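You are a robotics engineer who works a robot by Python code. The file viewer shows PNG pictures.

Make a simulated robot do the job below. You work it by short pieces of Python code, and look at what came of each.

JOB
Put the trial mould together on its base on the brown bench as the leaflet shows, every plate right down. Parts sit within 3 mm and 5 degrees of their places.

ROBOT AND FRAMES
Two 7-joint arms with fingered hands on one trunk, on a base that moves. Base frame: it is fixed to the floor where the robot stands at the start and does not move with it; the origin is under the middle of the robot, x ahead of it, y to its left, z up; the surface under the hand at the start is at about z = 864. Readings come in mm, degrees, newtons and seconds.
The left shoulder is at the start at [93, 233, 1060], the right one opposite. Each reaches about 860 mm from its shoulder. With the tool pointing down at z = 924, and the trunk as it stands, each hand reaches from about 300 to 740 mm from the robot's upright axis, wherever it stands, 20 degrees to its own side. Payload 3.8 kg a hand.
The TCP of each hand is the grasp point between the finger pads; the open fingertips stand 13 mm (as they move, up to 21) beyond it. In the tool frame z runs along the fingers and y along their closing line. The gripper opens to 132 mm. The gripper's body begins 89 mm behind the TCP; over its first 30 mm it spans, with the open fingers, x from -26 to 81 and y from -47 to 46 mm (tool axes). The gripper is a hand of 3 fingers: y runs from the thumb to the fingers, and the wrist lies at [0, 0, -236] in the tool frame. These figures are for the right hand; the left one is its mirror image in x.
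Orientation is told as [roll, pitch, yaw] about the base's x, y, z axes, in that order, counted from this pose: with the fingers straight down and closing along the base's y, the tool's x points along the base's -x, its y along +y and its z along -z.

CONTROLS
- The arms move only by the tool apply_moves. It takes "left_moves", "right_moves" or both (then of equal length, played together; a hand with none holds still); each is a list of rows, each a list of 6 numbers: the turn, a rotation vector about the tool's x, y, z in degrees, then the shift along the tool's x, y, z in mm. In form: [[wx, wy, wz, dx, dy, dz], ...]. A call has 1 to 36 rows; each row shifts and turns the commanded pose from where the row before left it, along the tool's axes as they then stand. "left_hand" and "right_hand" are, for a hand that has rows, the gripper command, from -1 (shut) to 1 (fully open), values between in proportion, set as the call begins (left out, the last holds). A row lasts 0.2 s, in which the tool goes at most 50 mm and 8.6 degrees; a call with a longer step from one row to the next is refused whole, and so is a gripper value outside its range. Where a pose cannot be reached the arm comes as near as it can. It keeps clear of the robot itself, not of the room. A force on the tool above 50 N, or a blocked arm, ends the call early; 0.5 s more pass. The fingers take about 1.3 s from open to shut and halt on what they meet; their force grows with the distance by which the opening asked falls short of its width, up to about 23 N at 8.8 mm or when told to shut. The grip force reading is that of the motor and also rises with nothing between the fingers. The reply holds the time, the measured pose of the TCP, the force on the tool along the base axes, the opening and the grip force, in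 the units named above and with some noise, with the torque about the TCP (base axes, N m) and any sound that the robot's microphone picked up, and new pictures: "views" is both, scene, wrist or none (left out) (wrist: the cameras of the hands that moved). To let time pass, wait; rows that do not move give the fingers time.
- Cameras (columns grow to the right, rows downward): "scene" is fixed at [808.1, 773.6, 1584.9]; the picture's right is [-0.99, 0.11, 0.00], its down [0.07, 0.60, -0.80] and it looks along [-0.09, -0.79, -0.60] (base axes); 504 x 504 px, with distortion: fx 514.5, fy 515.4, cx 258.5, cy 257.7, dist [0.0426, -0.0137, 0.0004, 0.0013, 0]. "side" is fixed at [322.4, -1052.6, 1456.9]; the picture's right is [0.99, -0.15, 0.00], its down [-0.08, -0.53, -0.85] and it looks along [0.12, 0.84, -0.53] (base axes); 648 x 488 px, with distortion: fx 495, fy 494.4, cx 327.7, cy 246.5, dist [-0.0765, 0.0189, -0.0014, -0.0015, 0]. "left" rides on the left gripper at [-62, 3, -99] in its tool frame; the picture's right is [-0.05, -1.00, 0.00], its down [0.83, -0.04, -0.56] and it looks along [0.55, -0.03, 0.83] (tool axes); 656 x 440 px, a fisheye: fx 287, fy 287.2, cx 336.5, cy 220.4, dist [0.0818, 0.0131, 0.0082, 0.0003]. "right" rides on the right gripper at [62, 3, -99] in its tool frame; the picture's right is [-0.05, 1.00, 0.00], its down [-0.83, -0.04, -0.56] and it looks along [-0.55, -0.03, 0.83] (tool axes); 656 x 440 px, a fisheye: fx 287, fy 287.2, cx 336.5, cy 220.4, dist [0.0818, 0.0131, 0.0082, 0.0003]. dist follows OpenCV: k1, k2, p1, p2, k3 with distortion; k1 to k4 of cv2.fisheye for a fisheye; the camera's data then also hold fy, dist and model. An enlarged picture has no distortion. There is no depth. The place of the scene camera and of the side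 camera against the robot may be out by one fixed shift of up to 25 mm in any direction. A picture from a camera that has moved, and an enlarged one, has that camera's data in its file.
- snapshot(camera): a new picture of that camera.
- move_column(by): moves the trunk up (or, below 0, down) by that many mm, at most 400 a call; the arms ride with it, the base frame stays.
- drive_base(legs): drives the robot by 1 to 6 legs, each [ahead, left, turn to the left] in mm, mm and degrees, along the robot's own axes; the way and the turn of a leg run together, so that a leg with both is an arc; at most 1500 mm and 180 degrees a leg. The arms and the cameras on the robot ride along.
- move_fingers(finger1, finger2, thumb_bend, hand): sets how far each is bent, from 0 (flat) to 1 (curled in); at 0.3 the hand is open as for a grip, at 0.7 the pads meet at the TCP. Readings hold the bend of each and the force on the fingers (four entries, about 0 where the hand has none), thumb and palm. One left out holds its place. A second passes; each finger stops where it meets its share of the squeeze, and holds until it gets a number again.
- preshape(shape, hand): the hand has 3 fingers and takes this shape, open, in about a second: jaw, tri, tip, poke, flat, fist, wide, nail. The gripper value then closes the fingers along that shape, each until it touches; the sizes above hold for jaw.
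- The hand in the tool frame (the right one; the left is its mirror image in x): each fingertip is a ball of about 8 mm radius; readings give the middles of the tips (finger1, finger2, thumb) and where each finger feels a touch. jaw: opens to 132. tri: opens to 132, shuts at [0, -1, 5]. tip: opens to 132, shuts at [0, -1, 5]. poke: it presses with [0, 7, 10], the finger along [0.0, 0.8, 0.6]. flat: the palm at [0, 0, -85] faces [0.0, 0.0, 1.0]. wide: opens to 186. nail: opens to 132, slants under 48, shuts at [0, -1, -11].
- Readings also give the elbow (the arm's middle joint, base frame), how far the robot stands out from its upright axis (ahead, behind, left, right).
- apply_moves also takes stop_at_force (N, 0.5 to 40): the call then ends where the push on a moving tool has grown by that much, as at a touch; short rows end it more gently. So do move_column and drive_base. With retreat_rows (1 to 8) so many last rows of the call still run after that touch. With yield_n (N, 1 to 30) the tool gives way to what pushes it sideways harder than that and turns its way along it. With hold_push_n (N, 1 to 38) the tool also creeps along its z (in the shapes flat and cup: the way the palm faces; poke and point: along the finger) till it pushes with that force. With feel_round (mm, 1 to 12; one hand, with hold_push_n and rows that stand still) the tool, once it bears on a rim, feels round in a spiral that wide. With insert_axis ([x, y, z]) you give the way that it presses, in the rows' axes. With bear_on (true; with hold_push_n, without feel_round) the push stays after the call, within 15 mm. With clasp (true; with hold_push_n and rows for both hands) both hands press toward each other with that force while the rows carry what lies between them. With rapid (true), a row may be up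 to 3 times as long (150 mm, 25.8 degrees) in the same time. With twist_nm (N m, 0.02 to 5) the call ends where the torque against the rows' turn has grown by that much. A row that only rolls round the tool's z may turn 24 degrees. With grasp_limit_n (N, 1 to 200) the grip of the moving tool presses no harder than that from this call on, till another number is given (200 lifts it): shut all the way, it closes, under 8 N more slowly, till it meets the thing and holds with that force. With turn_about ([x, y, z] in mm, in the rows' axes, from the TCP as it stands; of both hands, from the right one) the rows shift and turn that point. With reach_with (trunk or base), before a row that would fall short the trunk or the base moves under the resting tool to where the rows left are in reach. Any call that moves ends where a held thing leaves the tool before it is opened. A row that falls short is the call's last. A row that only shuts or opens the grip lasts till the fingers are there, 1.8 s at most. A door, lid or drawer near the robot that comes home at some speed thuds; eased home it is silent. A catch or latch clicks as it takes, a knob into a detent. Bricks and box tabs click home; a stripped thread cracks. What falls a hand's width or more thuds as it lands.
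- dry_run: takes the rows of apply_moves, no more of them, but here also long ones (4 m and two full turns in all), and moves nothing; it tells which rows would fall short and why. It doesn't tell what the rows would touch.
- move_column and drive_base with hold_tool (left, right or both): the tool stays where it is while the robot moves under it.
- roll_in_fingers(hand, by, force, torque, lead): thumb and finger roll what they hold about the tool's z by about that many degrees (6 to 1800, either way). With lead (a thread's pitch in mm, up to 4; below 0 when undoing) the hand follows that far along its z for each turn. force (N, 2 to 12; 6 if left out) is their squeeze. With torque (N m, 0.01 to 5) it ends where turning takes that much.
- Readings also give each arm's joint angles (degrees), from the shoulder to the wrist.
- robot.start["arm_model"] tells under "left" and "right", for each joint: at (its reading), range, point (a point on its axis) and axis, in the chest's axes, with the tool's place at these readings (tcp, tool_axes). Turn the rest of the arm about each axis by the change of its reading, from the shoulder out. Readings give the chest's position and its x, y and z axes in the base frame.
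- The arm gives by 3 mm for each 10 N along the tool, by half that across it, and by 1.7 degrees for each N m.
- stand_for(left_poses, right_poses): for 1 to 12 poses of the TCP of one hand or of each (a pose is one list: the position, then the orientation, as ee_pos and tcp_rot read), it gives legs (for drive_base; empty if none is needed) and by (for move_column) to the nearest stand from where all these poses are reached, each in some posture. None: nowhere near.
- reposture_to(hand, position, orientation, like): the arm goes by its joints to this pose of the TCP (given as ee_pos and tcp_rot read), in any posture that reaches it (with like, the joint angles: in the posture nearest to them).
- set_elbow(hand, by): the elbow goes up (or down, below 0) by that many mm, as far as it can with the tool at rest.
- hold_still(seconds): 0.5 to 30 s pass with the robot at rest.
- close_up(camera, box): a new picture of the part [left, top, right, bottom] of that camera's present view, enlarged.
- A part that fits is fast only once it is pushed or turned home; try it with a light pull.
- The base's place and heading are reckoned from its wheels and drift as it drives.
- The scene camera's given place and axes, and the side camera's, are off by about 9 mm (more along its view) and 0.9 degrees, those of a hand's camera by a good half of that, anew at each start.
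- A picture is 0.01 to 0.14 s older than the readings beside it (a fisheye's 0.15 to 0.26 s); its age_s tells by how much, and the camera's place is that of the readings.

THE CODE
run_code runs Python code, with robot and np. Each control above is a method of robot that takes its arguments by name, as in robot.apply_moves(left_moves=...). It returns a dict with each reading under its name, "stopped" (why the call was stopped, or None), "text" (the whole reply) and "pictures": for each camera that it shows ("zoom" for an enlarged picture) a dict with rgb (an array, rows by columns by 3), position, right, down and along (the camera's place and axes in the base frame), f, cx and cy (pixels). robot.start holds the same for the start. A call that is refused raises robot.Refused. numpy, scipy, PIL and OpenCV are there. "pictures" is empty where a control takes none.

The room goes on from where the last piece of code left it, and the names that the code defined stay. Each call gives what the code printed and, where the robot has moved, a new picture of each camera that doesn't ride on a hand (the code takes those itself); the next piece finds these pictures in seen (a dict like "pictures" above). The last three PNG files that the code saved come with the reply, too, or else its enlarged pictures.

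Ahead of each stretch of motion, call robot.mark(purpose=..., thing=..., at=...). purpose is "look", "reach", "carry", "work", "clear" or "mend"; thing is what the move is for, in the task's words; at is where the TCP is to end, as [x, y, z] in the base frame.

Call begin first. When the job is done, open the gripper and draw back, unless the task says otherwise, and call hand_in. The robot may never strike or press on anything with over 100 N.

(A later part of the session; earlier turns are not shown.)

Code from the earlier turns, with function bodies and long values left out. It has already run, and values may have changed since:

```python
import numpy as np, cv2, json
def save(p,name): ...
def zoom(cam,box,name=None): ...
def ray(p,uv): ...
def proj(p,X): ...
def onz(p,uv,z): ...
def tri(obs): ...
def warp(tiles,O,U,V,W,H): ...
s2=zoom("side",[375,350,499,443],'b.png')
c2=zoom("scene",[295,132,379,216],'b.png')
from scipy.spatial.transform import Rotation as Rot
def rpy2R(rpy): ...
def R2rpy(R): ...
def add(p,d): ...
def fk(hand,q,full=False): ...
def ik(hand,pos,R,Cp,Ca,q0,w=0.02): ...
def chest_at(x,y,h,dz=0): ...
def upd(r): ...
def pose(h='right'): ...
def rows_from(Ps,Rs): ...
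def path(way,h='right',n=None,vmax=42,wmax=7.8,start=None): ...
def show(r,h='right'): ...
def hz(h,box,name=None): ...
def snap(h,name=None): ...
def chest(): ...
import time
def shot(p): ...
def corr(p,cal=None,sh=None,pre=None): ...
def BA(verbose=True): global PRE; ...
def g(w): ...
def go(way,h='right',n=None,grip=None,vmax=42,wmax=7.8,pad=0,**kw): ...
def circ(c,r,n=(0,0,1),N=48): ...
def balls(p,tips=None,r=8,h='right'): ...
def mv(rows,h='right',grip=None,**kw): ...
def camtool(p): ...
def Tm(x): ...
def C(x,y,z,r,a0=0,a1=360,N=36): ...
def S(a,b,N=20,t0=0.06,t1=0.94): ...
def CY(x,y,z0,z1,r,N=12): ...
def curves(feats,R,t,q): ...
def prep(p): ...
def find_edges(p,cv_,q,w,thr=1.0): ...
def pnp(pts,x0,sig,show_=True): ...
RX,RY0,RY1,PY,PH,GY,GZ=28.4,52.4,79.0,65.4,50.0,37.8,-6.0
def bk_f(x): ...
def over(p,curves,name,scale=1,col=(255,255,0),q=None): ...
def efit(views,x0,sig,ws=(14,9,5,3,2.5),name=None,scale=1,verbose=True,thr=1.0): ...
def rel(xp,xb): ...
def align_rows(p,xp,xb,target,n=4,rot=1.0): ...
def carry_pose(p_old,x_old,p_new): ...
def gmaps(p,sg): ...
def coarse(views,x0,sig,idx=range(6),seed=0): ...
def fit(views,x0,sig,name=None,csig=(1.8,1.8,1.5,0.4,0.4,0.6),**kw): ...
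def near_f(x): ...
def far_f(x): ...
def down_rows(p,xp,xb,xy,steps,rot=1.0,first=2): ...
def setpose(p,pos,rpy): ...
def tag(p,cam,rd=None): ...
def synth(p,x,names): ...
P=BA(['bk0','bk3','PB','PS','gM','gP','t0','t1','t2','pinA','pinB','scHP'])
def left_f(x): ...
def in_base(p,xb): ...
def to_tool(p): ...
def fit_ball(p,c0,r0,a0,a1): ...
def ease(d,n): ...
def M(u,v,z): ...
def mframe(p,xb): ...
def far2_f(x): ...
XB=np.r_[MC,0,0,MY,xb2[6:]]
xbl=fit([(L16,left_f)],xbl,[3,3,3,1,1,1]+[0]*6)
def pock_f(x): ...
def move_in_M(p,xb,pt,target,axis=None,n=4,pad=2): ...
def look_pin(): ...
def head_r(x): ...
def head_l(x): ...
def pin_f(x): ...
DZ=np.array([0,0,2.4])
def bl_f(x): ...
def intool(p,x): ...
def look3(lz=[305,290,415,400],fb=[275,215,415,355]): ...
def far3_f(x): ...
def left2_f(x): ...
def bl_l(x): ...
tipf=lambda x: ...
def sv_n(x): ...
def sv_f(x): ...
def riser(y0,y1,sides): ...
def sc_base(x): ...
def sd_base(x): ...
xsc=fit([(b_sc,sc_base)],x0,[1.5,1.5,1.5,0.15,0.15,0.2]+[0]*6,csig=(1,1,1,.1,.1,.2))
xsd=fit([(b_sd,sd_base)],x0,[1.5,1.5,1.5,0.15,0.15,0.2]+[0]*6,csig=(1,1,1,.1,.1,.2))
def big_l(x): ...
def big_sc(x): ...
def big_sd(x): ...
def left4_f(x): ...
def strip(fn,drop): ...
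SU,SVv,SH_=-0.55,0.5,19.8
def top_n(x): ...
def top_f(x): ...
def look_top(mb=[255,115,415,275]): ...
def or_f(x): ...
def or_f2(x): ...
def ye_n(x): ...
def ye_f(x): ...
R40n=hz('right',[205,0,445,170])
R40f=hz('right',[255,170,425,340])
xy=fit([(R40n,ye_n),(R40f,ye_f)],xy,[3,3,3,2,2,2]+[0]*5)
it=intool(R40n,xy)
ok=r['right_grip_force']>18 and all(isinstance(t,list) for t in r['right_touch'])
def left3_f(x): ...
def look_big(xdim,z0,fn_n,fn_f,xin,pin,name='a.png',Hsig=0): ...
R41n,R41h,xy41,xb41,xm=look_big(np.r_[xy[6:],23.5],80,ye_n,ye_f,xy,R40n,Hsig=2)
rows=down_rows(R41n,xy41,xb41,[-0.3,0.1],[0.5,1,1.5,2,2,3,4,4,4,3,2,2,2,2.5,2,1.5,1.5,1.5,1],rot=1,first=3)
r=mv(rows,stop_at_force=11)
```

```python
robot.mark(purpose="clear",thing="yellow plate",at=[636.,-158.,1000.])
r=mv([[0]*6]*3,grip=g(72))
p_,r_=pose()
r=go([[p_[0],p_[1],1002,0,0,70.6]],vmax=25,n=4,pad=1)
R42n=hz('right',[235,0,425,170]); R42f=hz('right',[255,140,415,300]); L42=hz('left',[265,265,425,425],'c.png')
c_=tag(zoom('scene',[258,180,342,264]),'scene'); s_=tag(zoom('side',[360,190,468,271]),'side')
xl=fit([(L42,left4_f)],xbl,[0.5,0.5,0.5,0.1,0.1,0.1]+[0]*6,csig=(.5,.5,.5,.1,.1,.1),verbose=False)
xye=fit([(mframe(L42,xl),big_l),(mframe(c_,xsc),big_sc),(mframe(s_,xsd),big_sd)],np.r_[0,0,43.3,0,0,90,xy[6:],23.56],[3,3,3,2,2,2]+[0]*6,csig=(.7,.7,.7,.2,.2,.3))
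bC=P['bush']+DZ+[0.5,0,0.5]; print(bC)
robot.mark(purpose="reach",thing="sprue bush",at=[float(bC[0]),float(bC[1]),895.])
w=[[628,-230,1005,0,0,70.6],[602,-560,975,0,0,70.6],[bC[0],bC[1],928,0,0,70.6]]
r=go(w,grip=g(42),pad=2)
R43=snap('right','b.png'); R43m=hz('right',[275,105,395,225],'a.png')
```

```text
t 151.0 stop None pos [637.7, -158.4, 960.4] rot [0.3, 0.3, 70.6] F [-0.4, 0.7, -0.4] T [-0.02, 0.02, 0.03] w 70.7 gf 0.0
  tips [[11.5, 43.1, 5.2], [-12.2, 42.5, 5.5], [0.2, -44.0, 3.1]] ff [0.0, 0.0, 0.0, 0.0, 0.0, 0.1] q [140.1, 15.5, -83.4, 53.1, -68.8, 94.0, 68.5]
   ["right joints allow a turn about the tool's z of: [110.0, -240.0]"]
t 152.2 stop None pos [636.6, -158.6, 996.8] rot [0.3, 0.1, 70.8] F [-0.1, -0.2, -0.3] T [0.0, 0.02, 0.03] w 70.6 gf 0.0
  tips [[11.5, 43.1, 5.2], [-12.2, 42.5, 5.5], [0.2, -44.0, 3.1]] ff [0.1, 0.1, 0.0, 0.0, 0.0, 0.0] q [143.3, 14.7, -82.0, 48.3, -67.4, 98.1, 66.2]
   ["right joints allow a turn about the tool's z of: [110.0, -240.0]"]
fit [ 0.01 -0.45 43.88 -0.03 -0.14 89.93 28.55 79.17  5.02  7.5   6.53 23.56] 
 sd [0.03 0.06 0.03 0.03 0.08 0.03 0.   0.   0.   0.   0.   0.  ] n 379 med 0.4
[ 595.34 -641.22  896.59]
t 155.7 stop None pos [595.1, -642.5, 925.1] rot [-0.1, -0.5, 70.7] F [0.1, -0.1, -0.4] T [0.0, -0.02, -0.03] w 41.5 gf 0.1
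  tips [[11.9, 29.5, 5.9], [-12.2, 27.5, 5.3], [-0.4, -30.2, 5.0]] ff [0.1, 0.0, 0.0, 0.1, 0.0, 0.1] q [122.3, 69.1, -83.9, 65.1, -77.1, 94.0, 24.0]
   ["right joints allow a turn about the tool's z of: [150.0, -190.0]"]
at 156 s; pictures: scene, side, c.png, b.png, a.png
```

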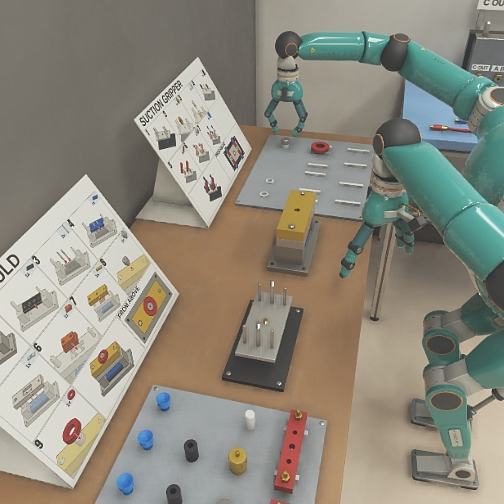

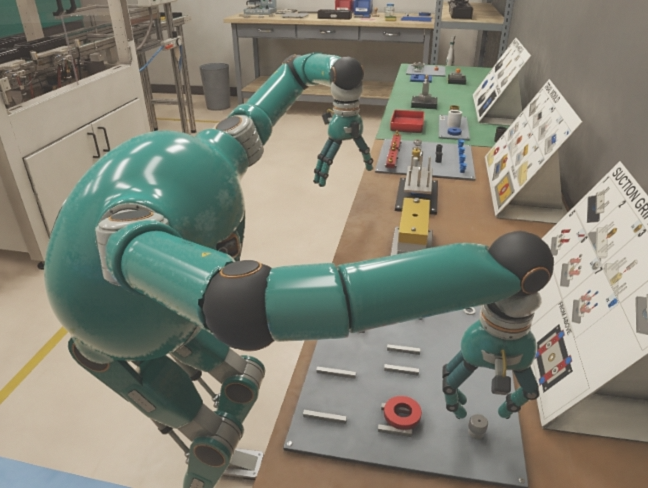

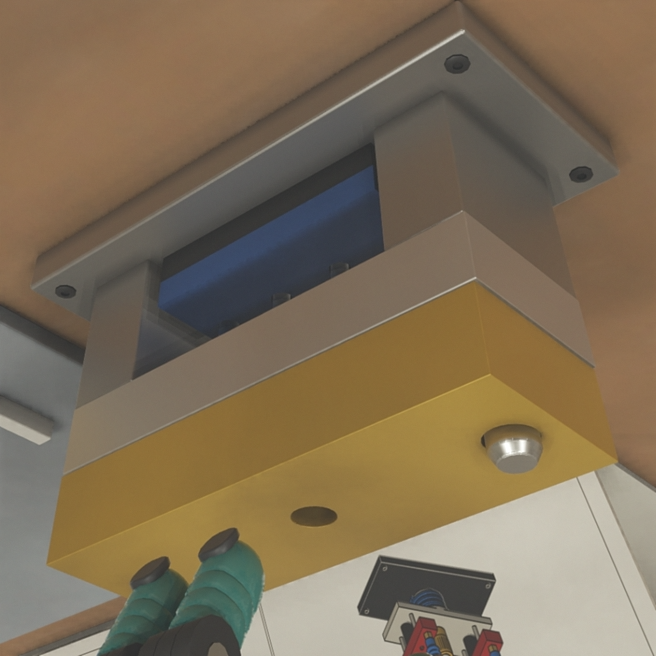

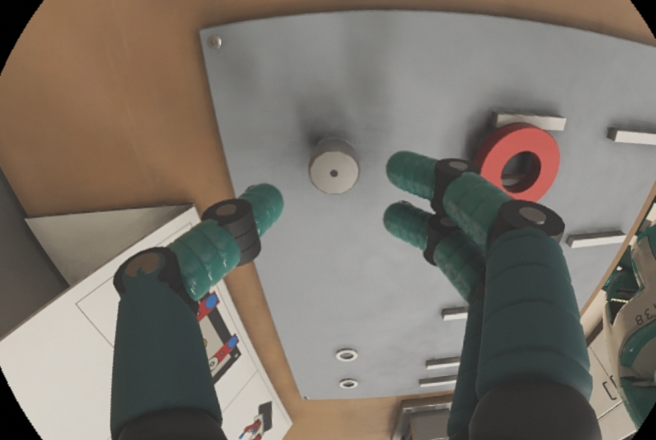

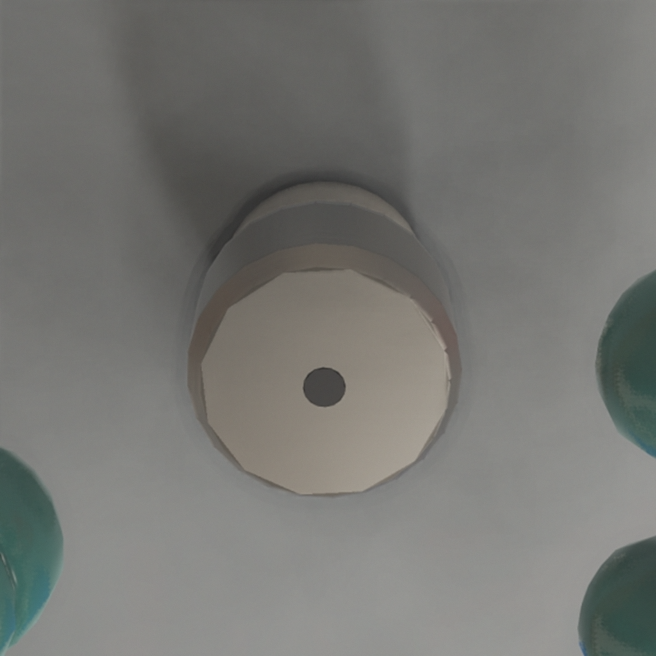

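```python
def bu_s(x):
    R,rf,ch,H,ri=x[6:11]
    return [C(0,0,0,ri),C(0,0,0,rf,-10,190,20),CY(0,0,-H+1,-ch,R),C(0,0,-H,R,185,335,20)],x[:6]
xbs=efit([(s2,bu_s)],np.r_[P['bush'],0,0,70.6,12.5,11.2,2.5,16,1.9],[3,3,0,0,0,0,1,1,0,3,0.5],name='b.png')
def bu_r(x):
    R,rf,ch,H,ri=x[6:11]
    return [C(0,0,0,ri),C(0,0,-ch,R,-20,40,10),C(0,0,-ch,R,140,200,10),C(0,0,-ch,R,215,325,12),C(0,0,-H,R,235,305,12)],x[:6]
xbu=fit([(R43m,bu_r)],np.r_[bC,0,0,70.6,xbs[6:]],[3,3,2,0,0,0,0.1,0,1,0.5,0.2],name='a.png',csig=(1.5,1.5,1.5,.01,.01,.01)); print(intool(R43m,xbu))
R43r=hz('right',[455,95,585,225],'c.png')
```

```text
fit [ 594.64 -641.29  893.69    0.      0.     70.6    12.82   11.7     2.5    14.06    1.92] 
 sd [0.05 0.07 0.   0.   0.   0.   0.05 0.1  0.   0.21 0.05] n 89 med 0.13
fit [ 595.31 -642.81  896.34    0.     -0.     70.6    12.83   11.7     2.39   13.75    1.98] 
 sd [0.16 0.37 0.88 0.   0.   0.   0.09 0.   0.11 0.19 0.02] n 68 med 0.15
[ 0.48 -0.25 28.75 -0.1   0.5   0.1 ]
at 156 s; pictures: b.png, a.png, c.png
```

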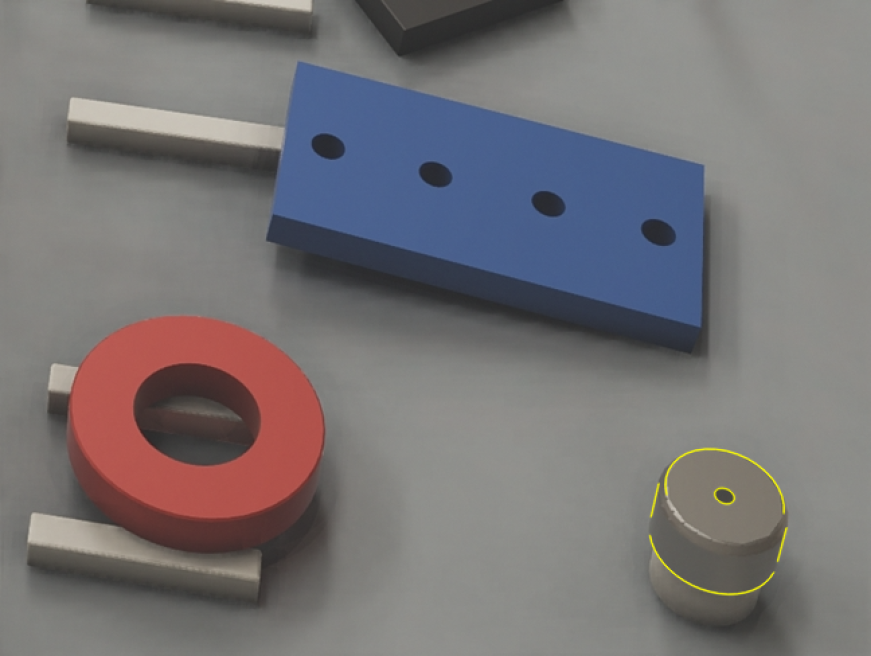

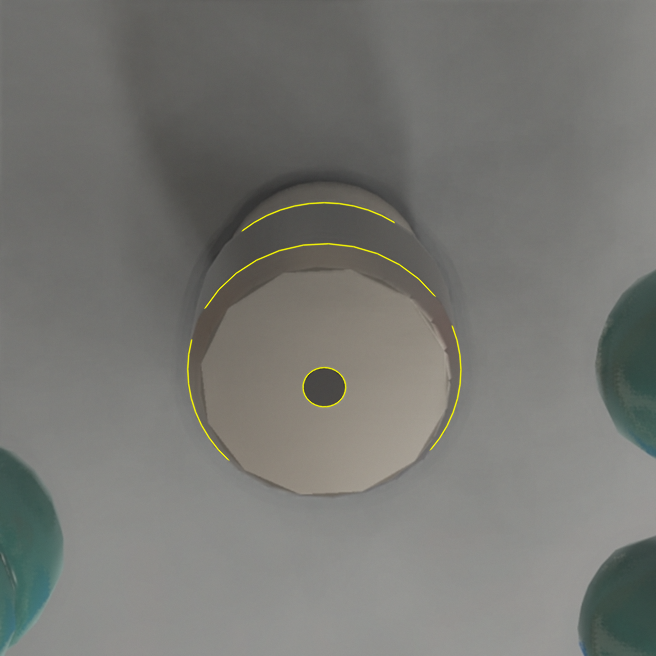

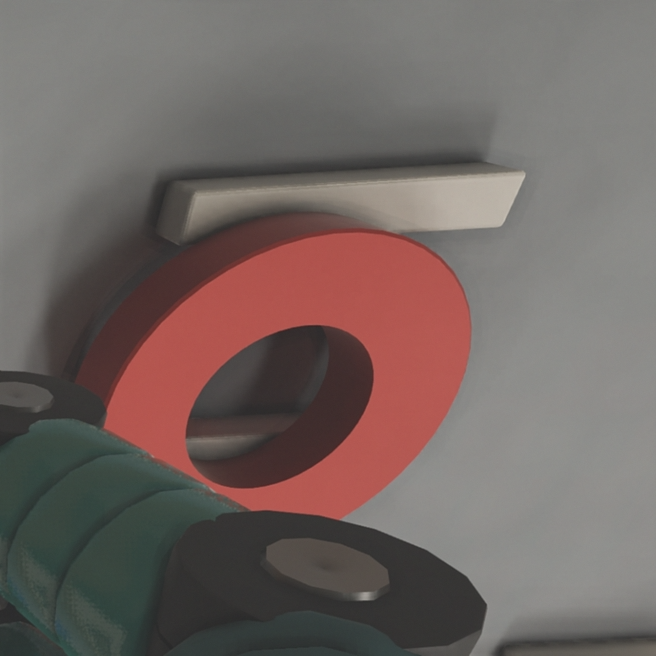

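```python
r=mv(ease([0,0,0,0.3,-2.35,30.9],5)+[[0]*6])
r=mv([[0]*6]*6,grip=-1,grasp_limit_n=11)
R44m=hz('right',[275,130,395,250])
def bu_r2(x):
    R,rf,ch,H,ri=x[6:11]
    return [C(0,0,0,ri),C(0,0,-ch,R,235,330,12),C(0,0,-H,R,250,305,12),C(0,0,-ch,R,60,115,10)],x[:6]
xbu2=fit([(R44m,bu_r2)],xbu,[3,3,1.5,1,1,0]+[0]*5,name='a.png',csig=(1.5,1.5,1,.5,.5,.01)); print(intool(R44m,xbu2))
```

```text
t 157.2 stop None pos [597.2, -641.3, 894.2] rot [-0.1, -0.5, 70.7] F [0.3, -0.9, 1.0] T [-0.02, -0.02, 0.0] w 41.5 gf 0.1
  tips [[11.9, 29.5, 5.9], [-12.2, 27.5, 5.3], [-0.4, -30.2, 5.0]] ff [0.0, 0.1, 0.0, 0.0, 0.0, 0.0] q [120.8, 68.9, -86.9, 66.3, -76.2, 89.6, 24.2]
   ["right joints allow a turn about the tool's z of: [150.0, -190.0]"]
t 159.6 stop None pos [597.1, -641.3, 894.0] rot [-0.1, -0.5, 70.7] F [-0.1, 0.9, 0.4] T [-0.03, 0.0, -0.03] w 17.5 gf 7.7
  tips [[11.3, 16.1, 5.9], [-12.0, 14.0, 4.0], [0.0, -18.7, 4.0]] ff [4.5, 3.0, 0.0, 0.0, 7.4, 0.0] q [120.8, 68.9, -86.9, 66.3, -76.2, 89.6, 24.2]
   ["right joints allow a turn about the tool's z of: [150.0, -190.0]", 'right_touch: [[7.5, 11.1, 4.9], [-8.0, 10.2, 5.1], [0.7, -12.1, 4.3]]']
fit [ 596.05 -641.81  895.8     0.41   -0.3    70.6    12.83   11.7     2.39   13.75    1.98] 
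 sd [0.04 0.08 0.15 0.18 0.59 0.   0.   0.   0.   0.   0.  ] n 50 med 0.12
[ 0.81  0.82 -1.81  0.2   0.09  0.09]
at 160 s; pictures: scene, side, a.png
```

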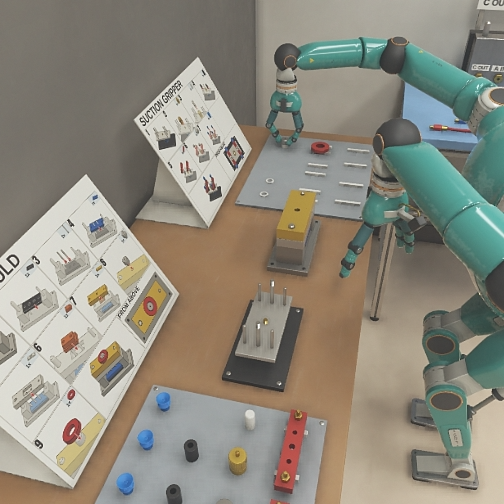

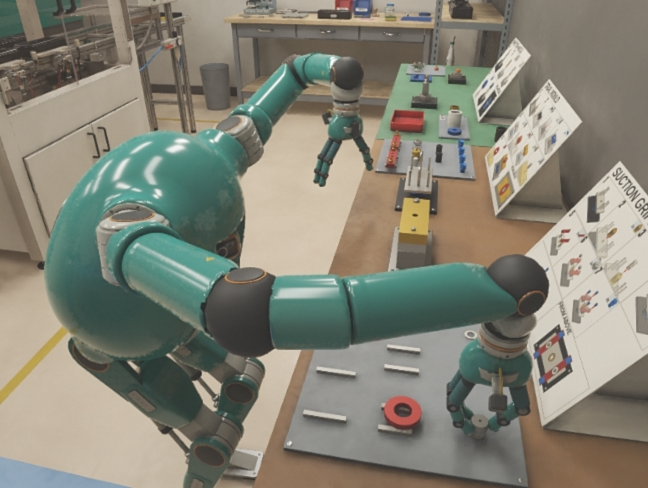

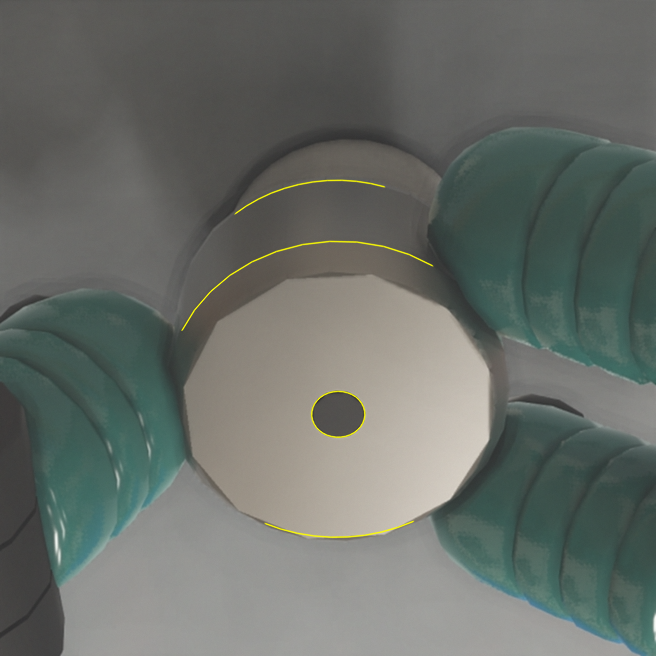

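```python
p_,r_=pose(); T=M(0.6,0.8,43.7+25+10)
robot.mark(purpose="carry",thing="sprue bush",at=[float(T[0]),float(T[1]),975.])
w=[[p_[0],p_[1],906,0,-0.5,70.7],[p_[0],p_[1]+1,925,0,-0.4,70.7],[600,-590,980,0,0,70.7],[622,-300,1022,0,0,70.7],[*M(0,-25,100),0,0,70.7],[*T,0,0,70.7]]
r=go(w,vmax=32,pad=3)
R45n=hz('right',[230,0,420,150]); R45f=hz('right',[260,190,430,360]); R45m=hz('right',[275,130,395,250],'b.png'); L45=hz('left',[265,275,425,435]); L45z=hz('left',[300,330,400,430],'c.png')
YU,YV,YH=0.0,-0.4,43.7
def ytop_n(x):
    rs,fs,ch=x[6],x[7],x[10]; W,L=28.55,79.17; a,b,h=YU,YV,YH
    return [C(0,-PY,PH,fs),S((a+W,b-L,h),(a+W,b-25,h)),S((a-W,b-L,h),(a-W,b-25,h)),S((a+W,b-L,h),(a-W,b-L,h))],x[:6]
def ytop_f(x):
    rb,fb,ch=x[8],x[9],x[11]; W,L=28.55,79.17; a,b,h=YU,YV,YH
    return [C(0,PY,PH,fb),S((a+W,b+L,h),(a+W,b+50,h)),S((a-W,b+L,h),(a-W,b+55,h)),S((a+W,b+L,h),(a-W,b+L,h))],x[:6]
xb45=fit([(R45n,ytop_n),(R45f,ytop_f)],XB,[3,3,3,1,1,1]+[0]*6,name='a.png')
```

```text
t 164.5 stop None pos [638.4, -157.6, 996.9] rot [0.1, 0.3, 70.8] F [1.0, 0.4, -0.1] T [0.02, -0.01, 0.02] w 16.7 gf 10.6
  tips [[12.2, 16.2, 5.7], [-12.0, 14.0, 4.0], [0.1, -18.2, 4.3]] ff [5.5, 4.3, 0.1, 0.0, 9.7, 0.0] q [143.2, 14.2, -81.1, 47.2, -68.6, 98.7, 65.8]
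   ["right joints allow a turn about the tool's z of: [110.0, -240.0]", 'right_touch: [[7.9, 10.8, 4.8], [-8.5, 10.3, 5.2], [1.3, -12.1, 4.1]]']
fit [ 636.21 -158.35  919.82   -0.29   -0.32   70.9     4.43    2.44    6.91    4.87    3.24    3.08] 
 sd [0.1  0.05 0.06 0.06 0.16 0.02 0.   0.   0.   0.   0.   0.  ] n 142 med 0.25
at 165 s; pictures: scene, side, b.png, c.png, a.png
```

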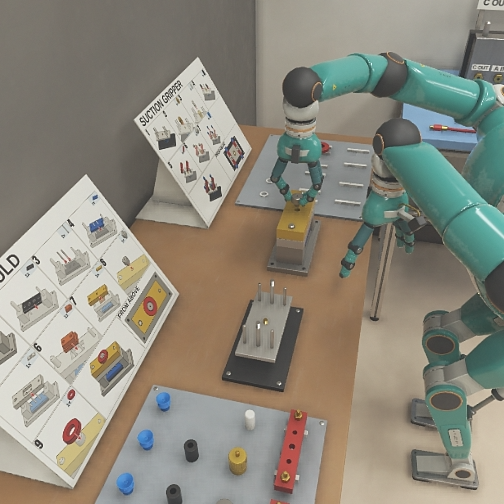

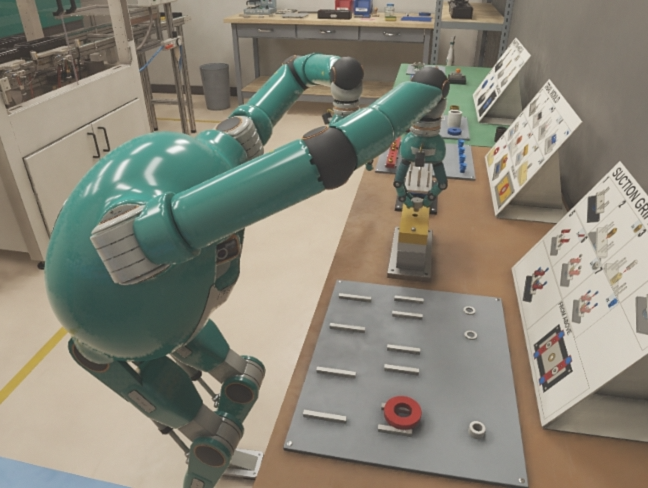

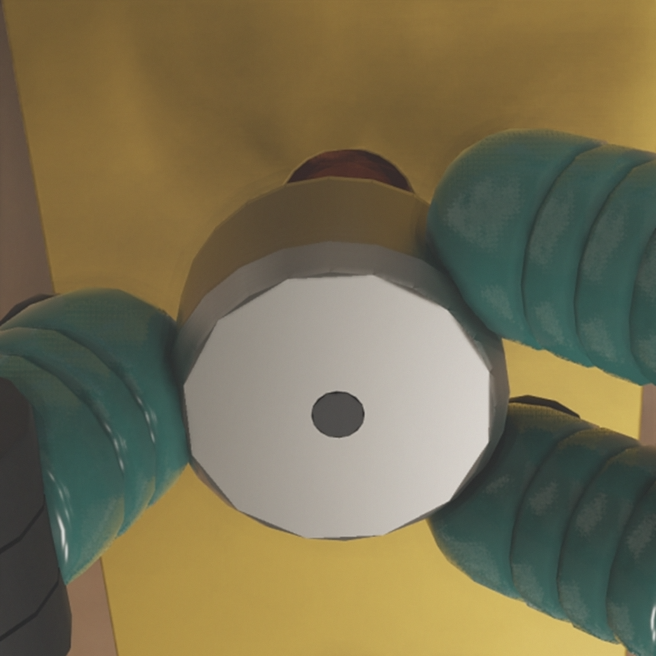

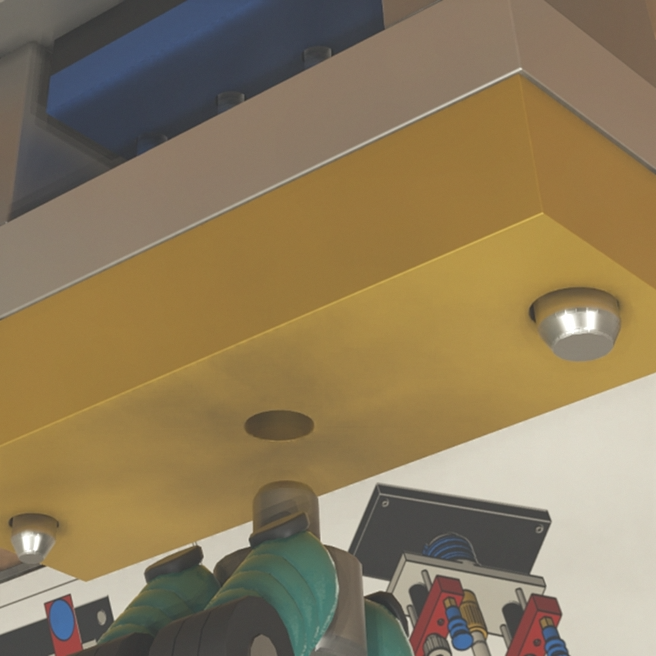

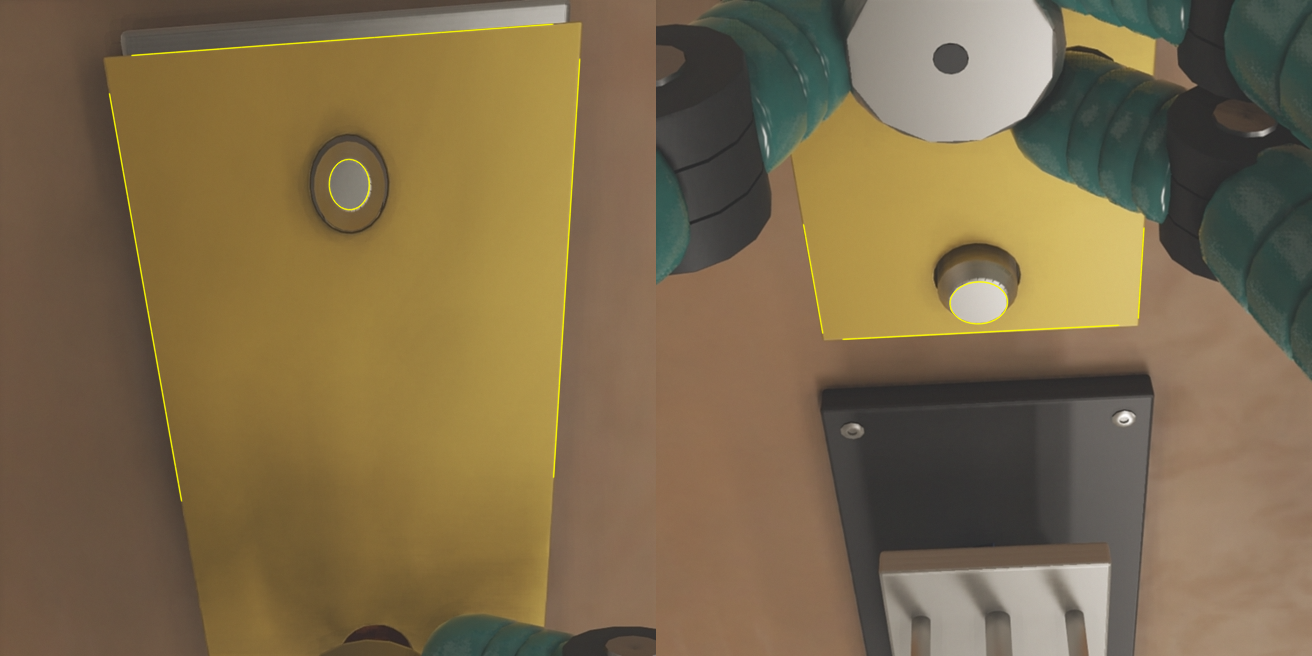

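```python
def bush_look(n_,f_,m_,l_,lz,z0,nm='a.png'):
    xb=fit([(n_,ytop_n),(f_,ytop_f)],XB,[3,3,3,1,1,1]+[0]*6,verbose=False)
    xl=fit([(l_,left4y_f)],xbl,[0.7,0.7,0.7,0.15,0.15,0.15]+[0]*6,csig=(.6,.6,.6,.1,.1,.1),verbose=False)
    qr=mframe(m_,xb); ql=mframe(lz,xl)
    def bu_l(x):
        return [CY(0,0,-x[12]+2,-x[12]+7,x[11],8),CY(0,0,-12.5,-3,12.83,8)],x[:6]
    h=efit([(ql,lambda x:([C(0,0,0,6.53)],x[:6]))],[YU,YV,YH,0,0,90],[0.3,0.3,0.3,0,0,0],ws=(6,4,3))
    x=fit([(qr,bu_r2),(ql,bu_l)],np.r_[0,0,z0,0,0,90,xbu[6:],5.9,26],[3,3,3,1,1,0]+[0]*5+[0.4,0],name=nm,csig=(1.5,1.5,1.2,.5,.5,.01))
    Rb,tb=Tm(xb); Rm,tm=Tm(x); e=Rot.from_matrix(Rb@Rm).as_euler('xyz',degrees=True); xw=np.r_[Rb@tm+tb,e[0],e[1],e[2]+90]
    print('in tool',intool(m_,xw))
    return xb,x,xw,h
def left4y_f(x):
    F,p=left4_f(x); W,L=28.55,79.17; a,b,h=YU,YV,YH
    return [F[0]]+F[2:]+[S((a-W,b+L,h),(a+W,b+L,h)),S((a-W,b+L,h),(a-W,b-L,h),30),S((a+W,b+L,h),(a+W,b+30,h)),S((a-W,b-L,h),(a-W,b-L,22),8),C(a,b,h,6.53)],p
xb45,xm,xw45,h=bush_look(R45n,R45f,R45m,L45,L45z,79)
```

```text
fit [ 0.11 -0.33 43.65  0.    0.   90.  ] 
 sd [0.22 0.19 0.12 0.   0.   0.  ] n 25 med 0.38
fit [ 1.45 -0.03 79.36 -0.73 -0.39 90.   12.83 11.7   2.39 13.75  1.98  5.83 26.  ] 
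 sd [0.02 0.07 0.12 0.18 0.26 0.   0.   0.   0.   0.   0.   0.05 0.  ] n 71 med 0.19
in tool [ 1.06  0.81 -2.28  0.81  0.72 -0.09]
at 165 s; pictures: a.png
```

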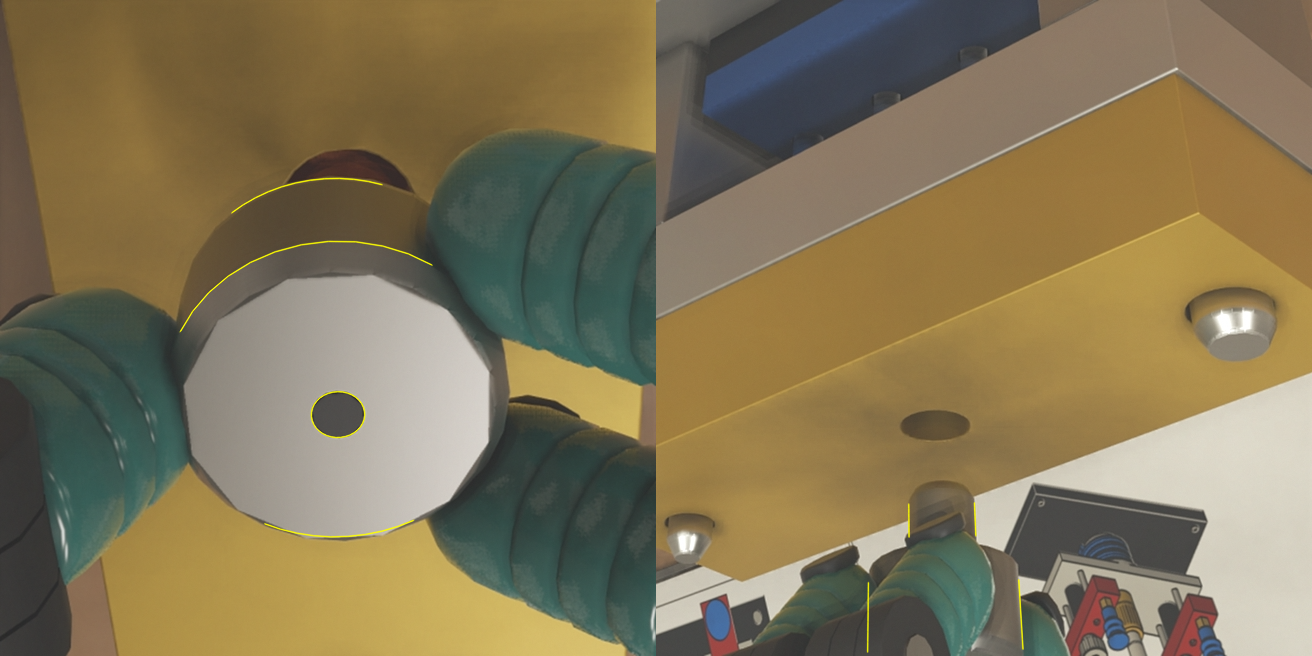

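```python
Rm,tm=Tm(xm); tip=tm+Rm@[0,0,-26]; print(tip)
r=mv(move_in_M(R45m,xb45,tip,[0.05,-0.35,46.0],n=4,pad=2))
a_=(hz('right',[230,0,420,150]),hz('right',[260,190,430,360]),hz('right',[275,130,395,250]),hz('left',[265,275,425,435]),hz('left',[300,330,400,430]))
xb46,xm,xw46,h=bush_look(*a_,72); Rm,tm=Tm(xm); tip=tm+Rm@[0,0,-26]; print(tip)
if np.hypot(tip[0]-0.05,tip[1]+0.35)<1.1:
    Rb,tb=Tm(xb46); d=np.r_[0.05-tip[0],-0.35-tip[1],0]; steps=[0.5,1,1.5,1.5,2,2.5,2.5,2,1.5,1,1]; Ps=[a_[2]['tcp']]; z=0
    for i,s in enumerate(steps):
        z+=s; Ps.append(Ps[0]+Rb@(d*min(1,(i+1)/2)-[0,0,z]))
    r=mv(rows_from(Ps,[a_[2]['Rt']]*len(Ps)),stop_at_force=4); time.sleep(0.3)
hz('left',[300,330,400,430],'b.png')
```

```text
[ 1.63 -0.36 53.36]
t 165.8 stop None pos [639.3, -157.4, 990.2] rot [0.1, 0.2, 70.7] F [0.1, -0.1, -0.8] T [-0.05, 0.01, 0.0] w 16.7 gf 10.8
  tips [[12.2, 16.2, 5.7], [-12.0, 14.0, 4.0], [0.1, -18.2, 4.3]] ff [5.7, 4.2, 0.0, 0.0, 9.6, 0.1] q [142.6, 14.7, -81.2, 48.9, -68.8, 97.9, 66.7]
   ["right joints allow a turn about the tool's z of: [110.0, -240.0]", 'right_touch: [[7.9, 10.7, 4.6], [-7.4, 9.8, 5.8], [0.9, -11.5, 5.0]]']
fit [ 0.09 -0.36 43.67  0.    0.   90.  ] 
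 sd [0.22 0.19 0.12 0.   0.   0.  ] n 27 med 0.29
fit [ 0.31 -0.18 72.43 -1.   -0.28 90.   12.83 11.7   2.39 13.75  1.98  5.73 26.  ] 
 sd [0.02 0.07 0.13 0.18 0.27 0.   0.   0.   0.   0.   0.   0.06 0.  ] n 67 med 0.21
in tool [ 1.1   0.81 -2.33  0.76  0.98 -0.09]
[ 0.43 -0.64 46.43]
t 168.4 stop stopped in row 10 (right hand): the force on the tool changed by as much as was asked; the commanded pose now lies on the row's line, as far along as the tool got pos [637.2, -157.6, 977.0] rot [0.1, 0.2, 70.7] F [0.2, 0.6, 0.9] T [-0.03, 0.0, -0.02] w 16.6 gf 11.4
  tips [[11.9, 15.7, 6.8], [-12.0, 14.0, 4.0], [0.1, -18.2, 4.3]] ff [7.4, 4.4, 0.0, 0.1, 10.9, 0.0] q [141.4, 15.1, -81.6, 50.9, -69.3, 96.5, 67.8]
   ["right joints allow a turn about the tool's z of: [110.0, -240.0]", "stopped in row 10 (right hand): the force on the tool changed by as much as was asked; the commanded pose now lies on the row's line, as far along as the tool got", 'right_touch: [[9.8, 11.7, 6.6], [-7.9, 9.9, 5.0], [0.5, -11.4, 4.9]]']
at 168 s; pictures: scene, side, a.png, b.png
```

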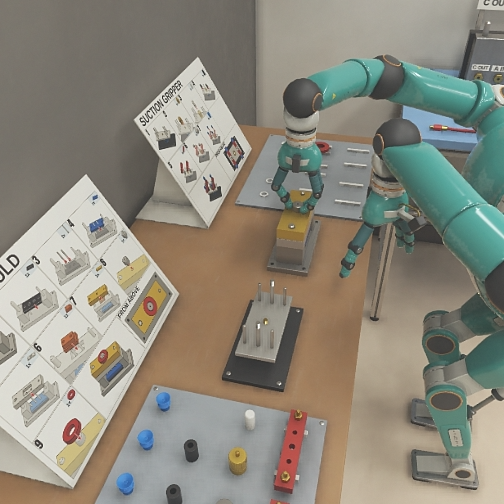

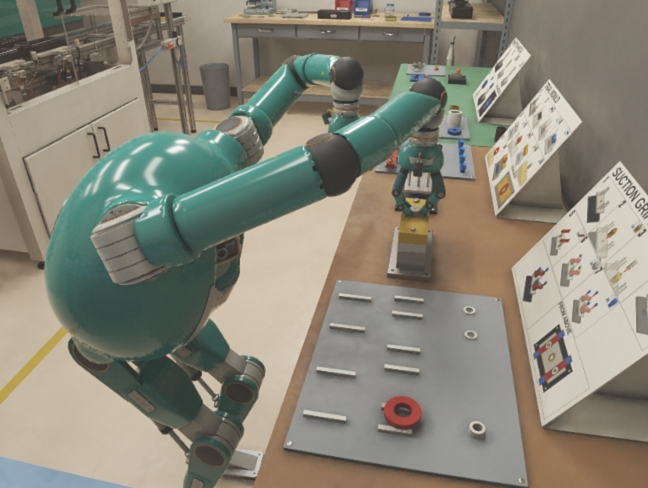

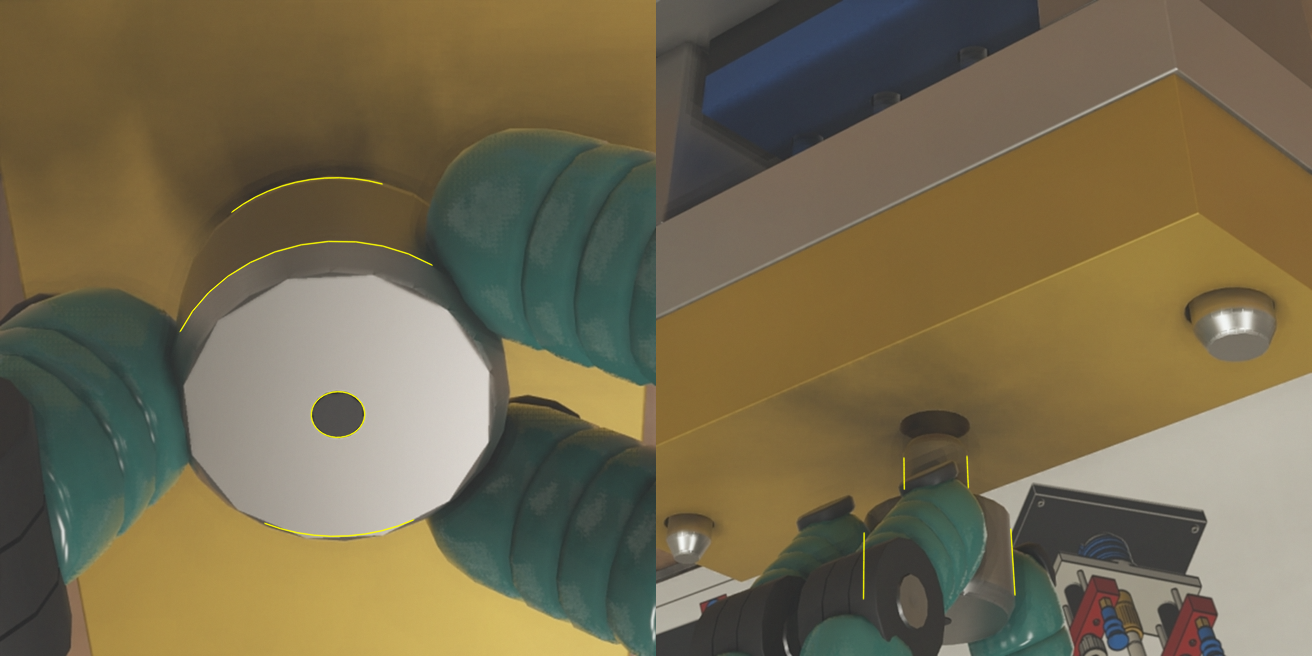

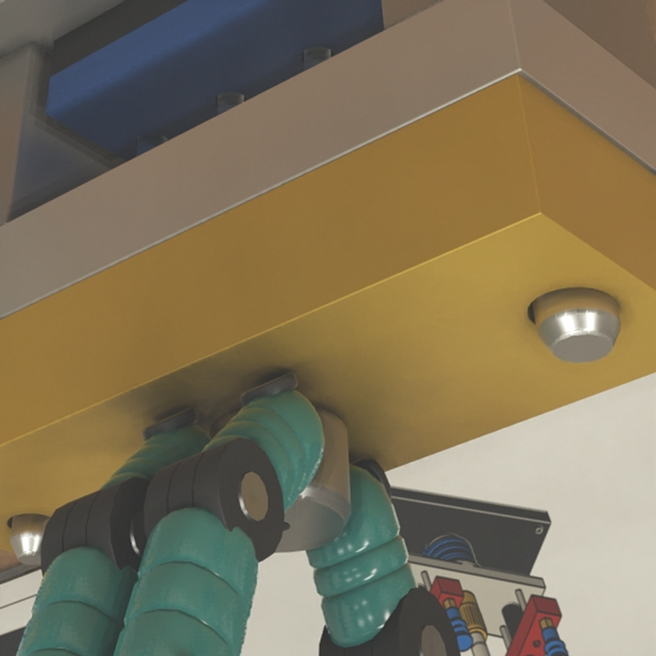

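```python
robot.mark(purpose="clear",thing="sprue bush",at=[637.,-158.,1005.])
r=mv([[0,0,0,0,0,-0.5]]+[[0]*6]*2,grip=g(38))
p_,r_=pose()
r=go([[p_[0],p_[1],1006,0,0,70.6]],vmax=25,n=4,pad=1,grip=g(66))
hz('left',[300,330,400,430],'c.png')
def ring_f(x):
    return [C(0,0,0,x[6],N=50),C(0,0,0,x[7])],x[:6]
def ring_s(x):
    return [C(0,0,0,x[6],N=50),C(0,0,0,x[7]),C(0,0,-x[8],x[6],200,330,20)],x[:6]
def ring_c(x):
    return [C(0,0,0,x[6],N=50),C(0,0,0,x[7]),C(0,0,-x[8],x[6],30,150,20)],x[:6]
xr=fit([(s2,ring_s),(c2,ring_c)],[495.5,-600,886,0,0,70.6,26.3,13.5,11],[3,3,3,5,5,0,1,1,2],name='b.png',csig=(1.5,1.5,1.5,2,2,.01))
qq=mframe(s2,np.r_[xr[:3],0,0,70.6])
print('rail B top',onz(qq,[(24,382),(21,403),(194,410),(192,427)],-xr[8]),'rail A',onz(qq,[(39,271),(36,286)],-xr[8]))
qq=mframe(c2,np.r_[xr[:3],0,0,70.6]); print(onz(qq,[(211,117),(209,127),(222,82),(220,90)],-xr[8]))
```

```text
t 169.9 stop None pos [637.2, -157.5, 976.9] rot [0.1, 0.2, 70.7] F [1.0, 0.2, 1.1] T [-0.03, 0.04, -0.01] w 38.1 gf 0.2
  tips [[11.7, 27.3, 4.7], [-11.8, 27.0, 5.7], [0.5, -27.4, 4.2]] ff [0.0, 0.2, 0.0, 0.0, 0.0, 0.0] q [141.4, 15.1, -81.6, 51.0, -69.3, 96.4, 67.8]
   ["right joints allow a turn about the tool's z of: [110.0, -240.0]"]
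t 171.0 stop None pos [637.6, -157.4, 1007.7] rot [0.1, 0.2, 70.7] F [0.2, -0.4, -0.7] T [0.04, -0.02, -0.03] w 65.2 gf 0.1
  tips [[11.7, 40.2, 5.6], [-12.1, 40.6, 4.7], [-0.2, -41.5, 4.3]] ff [0.0, 0.0, 0.0, 0.1, 0.0, 0.0] q [144.0, 14.2, -80.6, 46.4, -68.4, 99.7, 65.5]
   ["right joints allow a turn about the tool's z of: [110.0, -240.0]"]
fit [ 496.16 -599.51  885.27   -0.38   -0.38   70.6    26.73   13.4    10.79] 
 sd [0.05 0.06 0.07 0.19 0.27 0.   0.06 0.06 0.15] n 157 med 0.29
rail B top [[-31.73 -23.76 -10.79]
 [-31.77 -30.93 -10.79]
 [ 15.8  -23.72 -10.79]
 [ 15.56 -29.44 -10.79]] rail A [[-31.77  16.23 -10.79]
 [-32.04  10.55 -10.79]]
[[-31.45   7.83 -10.79]
 [-31.91  18.45 -10.79]
 [-31.73 -30.72 -10.79]
 [-31.92 -21.83 -10.79]]
at 171 s; pictures: scene, side, c.png, b.png
```

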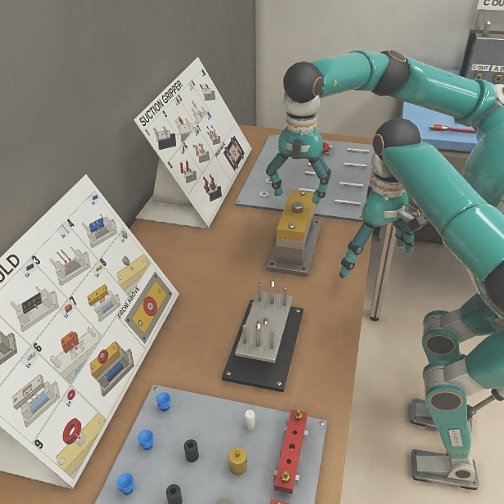

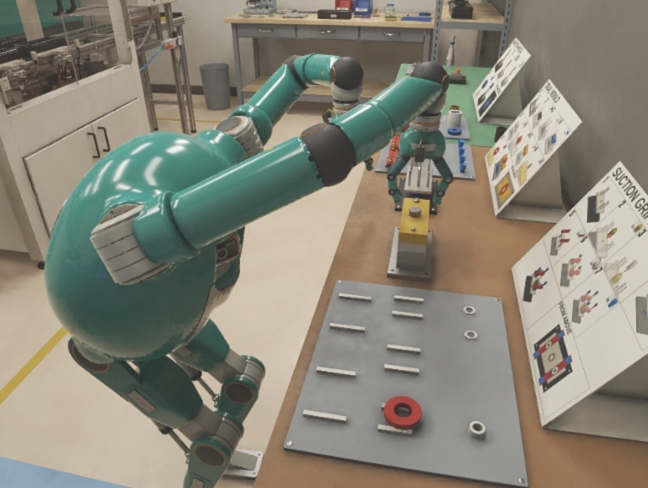

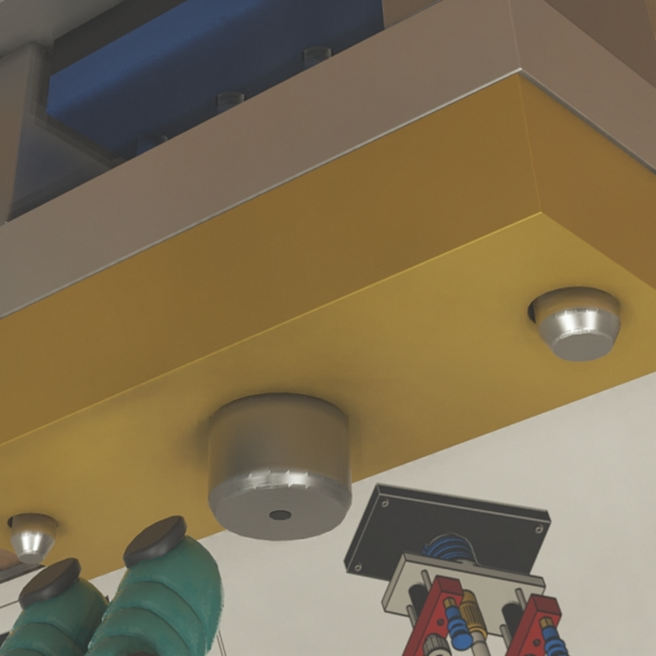

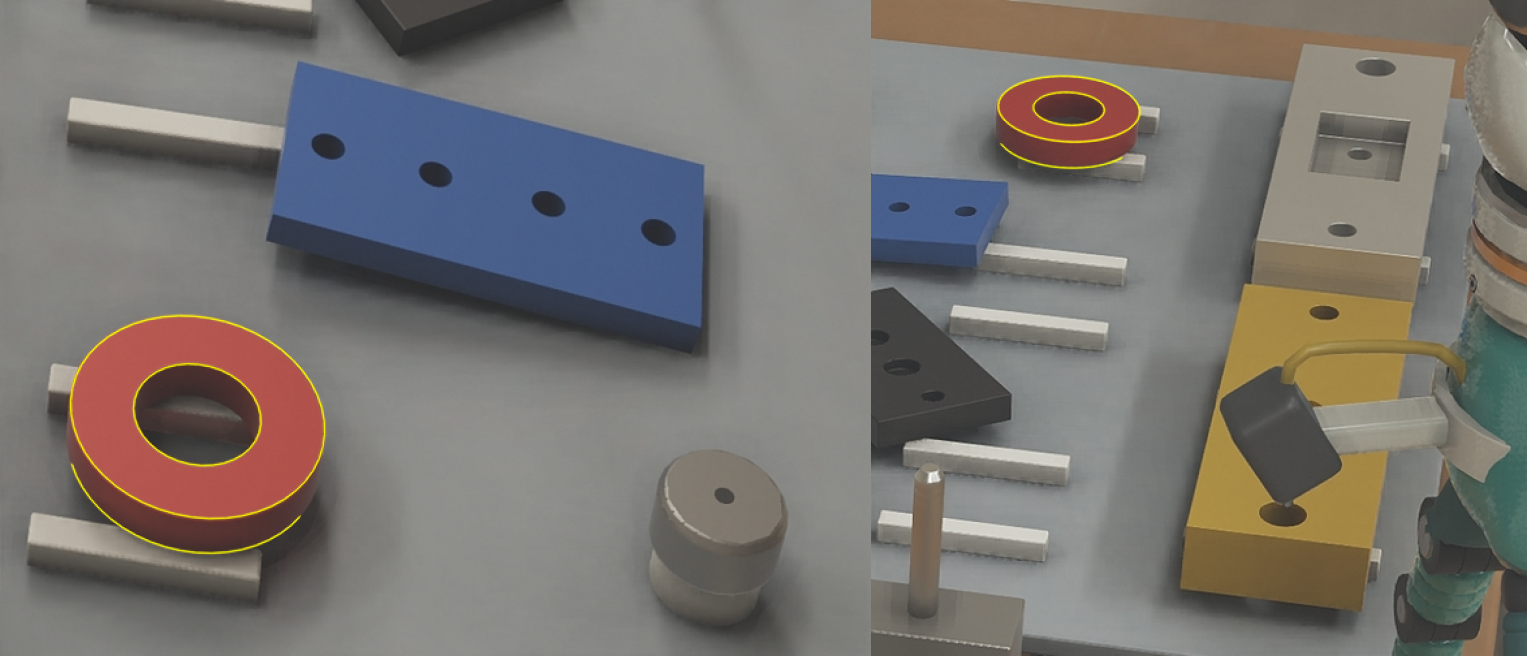

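```python
rC=xr[:3]+DZ+[0,-0.5,0.3]; print(rC)
robot.mark(purpose="reach",thing="red ring",at=[float(rC[0]),float(rC[1]),889.])
w=[[610,-250,1008,0,0,72],[515,-545,965,0,0,81],[rC[0],rC[1],918,0,0,82.6]]
r=go(w,pad=2)
R47m=hz('right',[245,85,415,255])
def ring_r(x): return [C(0,0,0,x[6],N=50),C(0,0,0,x[7])],x[:6]
xr2=fit([(R47m,ring_r)],np.r_[rC,0,0,82.6,xr[6:]],[3,3,3,0.5,0.5,0,0,0.2,0],name='a.png',csig=(1.5,1.5,1.5,.3,.3,.01)); print(intool(R47m,xr2))
```

```text
[ 496.16 -600.01  887.97]
t 174.7 stop None pos [494.0, -599.1, 915.4] rot [-0.1, -0.2, 82.1] F [0.0, -0.6, 0.3] T [0.04, 0.06, -0.03] w 65.3 gf 0.0
  tips [[11.7, 40.2, 5.6], [-12.1, 40.6, 4.7], [-0.2, -41.5, 4.3]] ff [0.0, 0.0, 0.0, 0.0, 0.0, 0.0] q [120.2, 86.9, -80.6, 99.5, -75.4, 91.3, 28.9]
   ["right joints allow a turn about the tool's z of: [140.0, -200.0]"]
fit [ 495.97 -600.25  888.95   -0.4     0.06   82.6    26.73   13.41   10.79] 
 sd [0.03 0.08 0.16 0.24 0.26 0.   0.   0.03 0.  ] n 63 med 0.16
[ 0.96 -2.07 26.45 -0.16  0.6  -0.5 ]
at 175 s; pictures: scene, side, a.png
```

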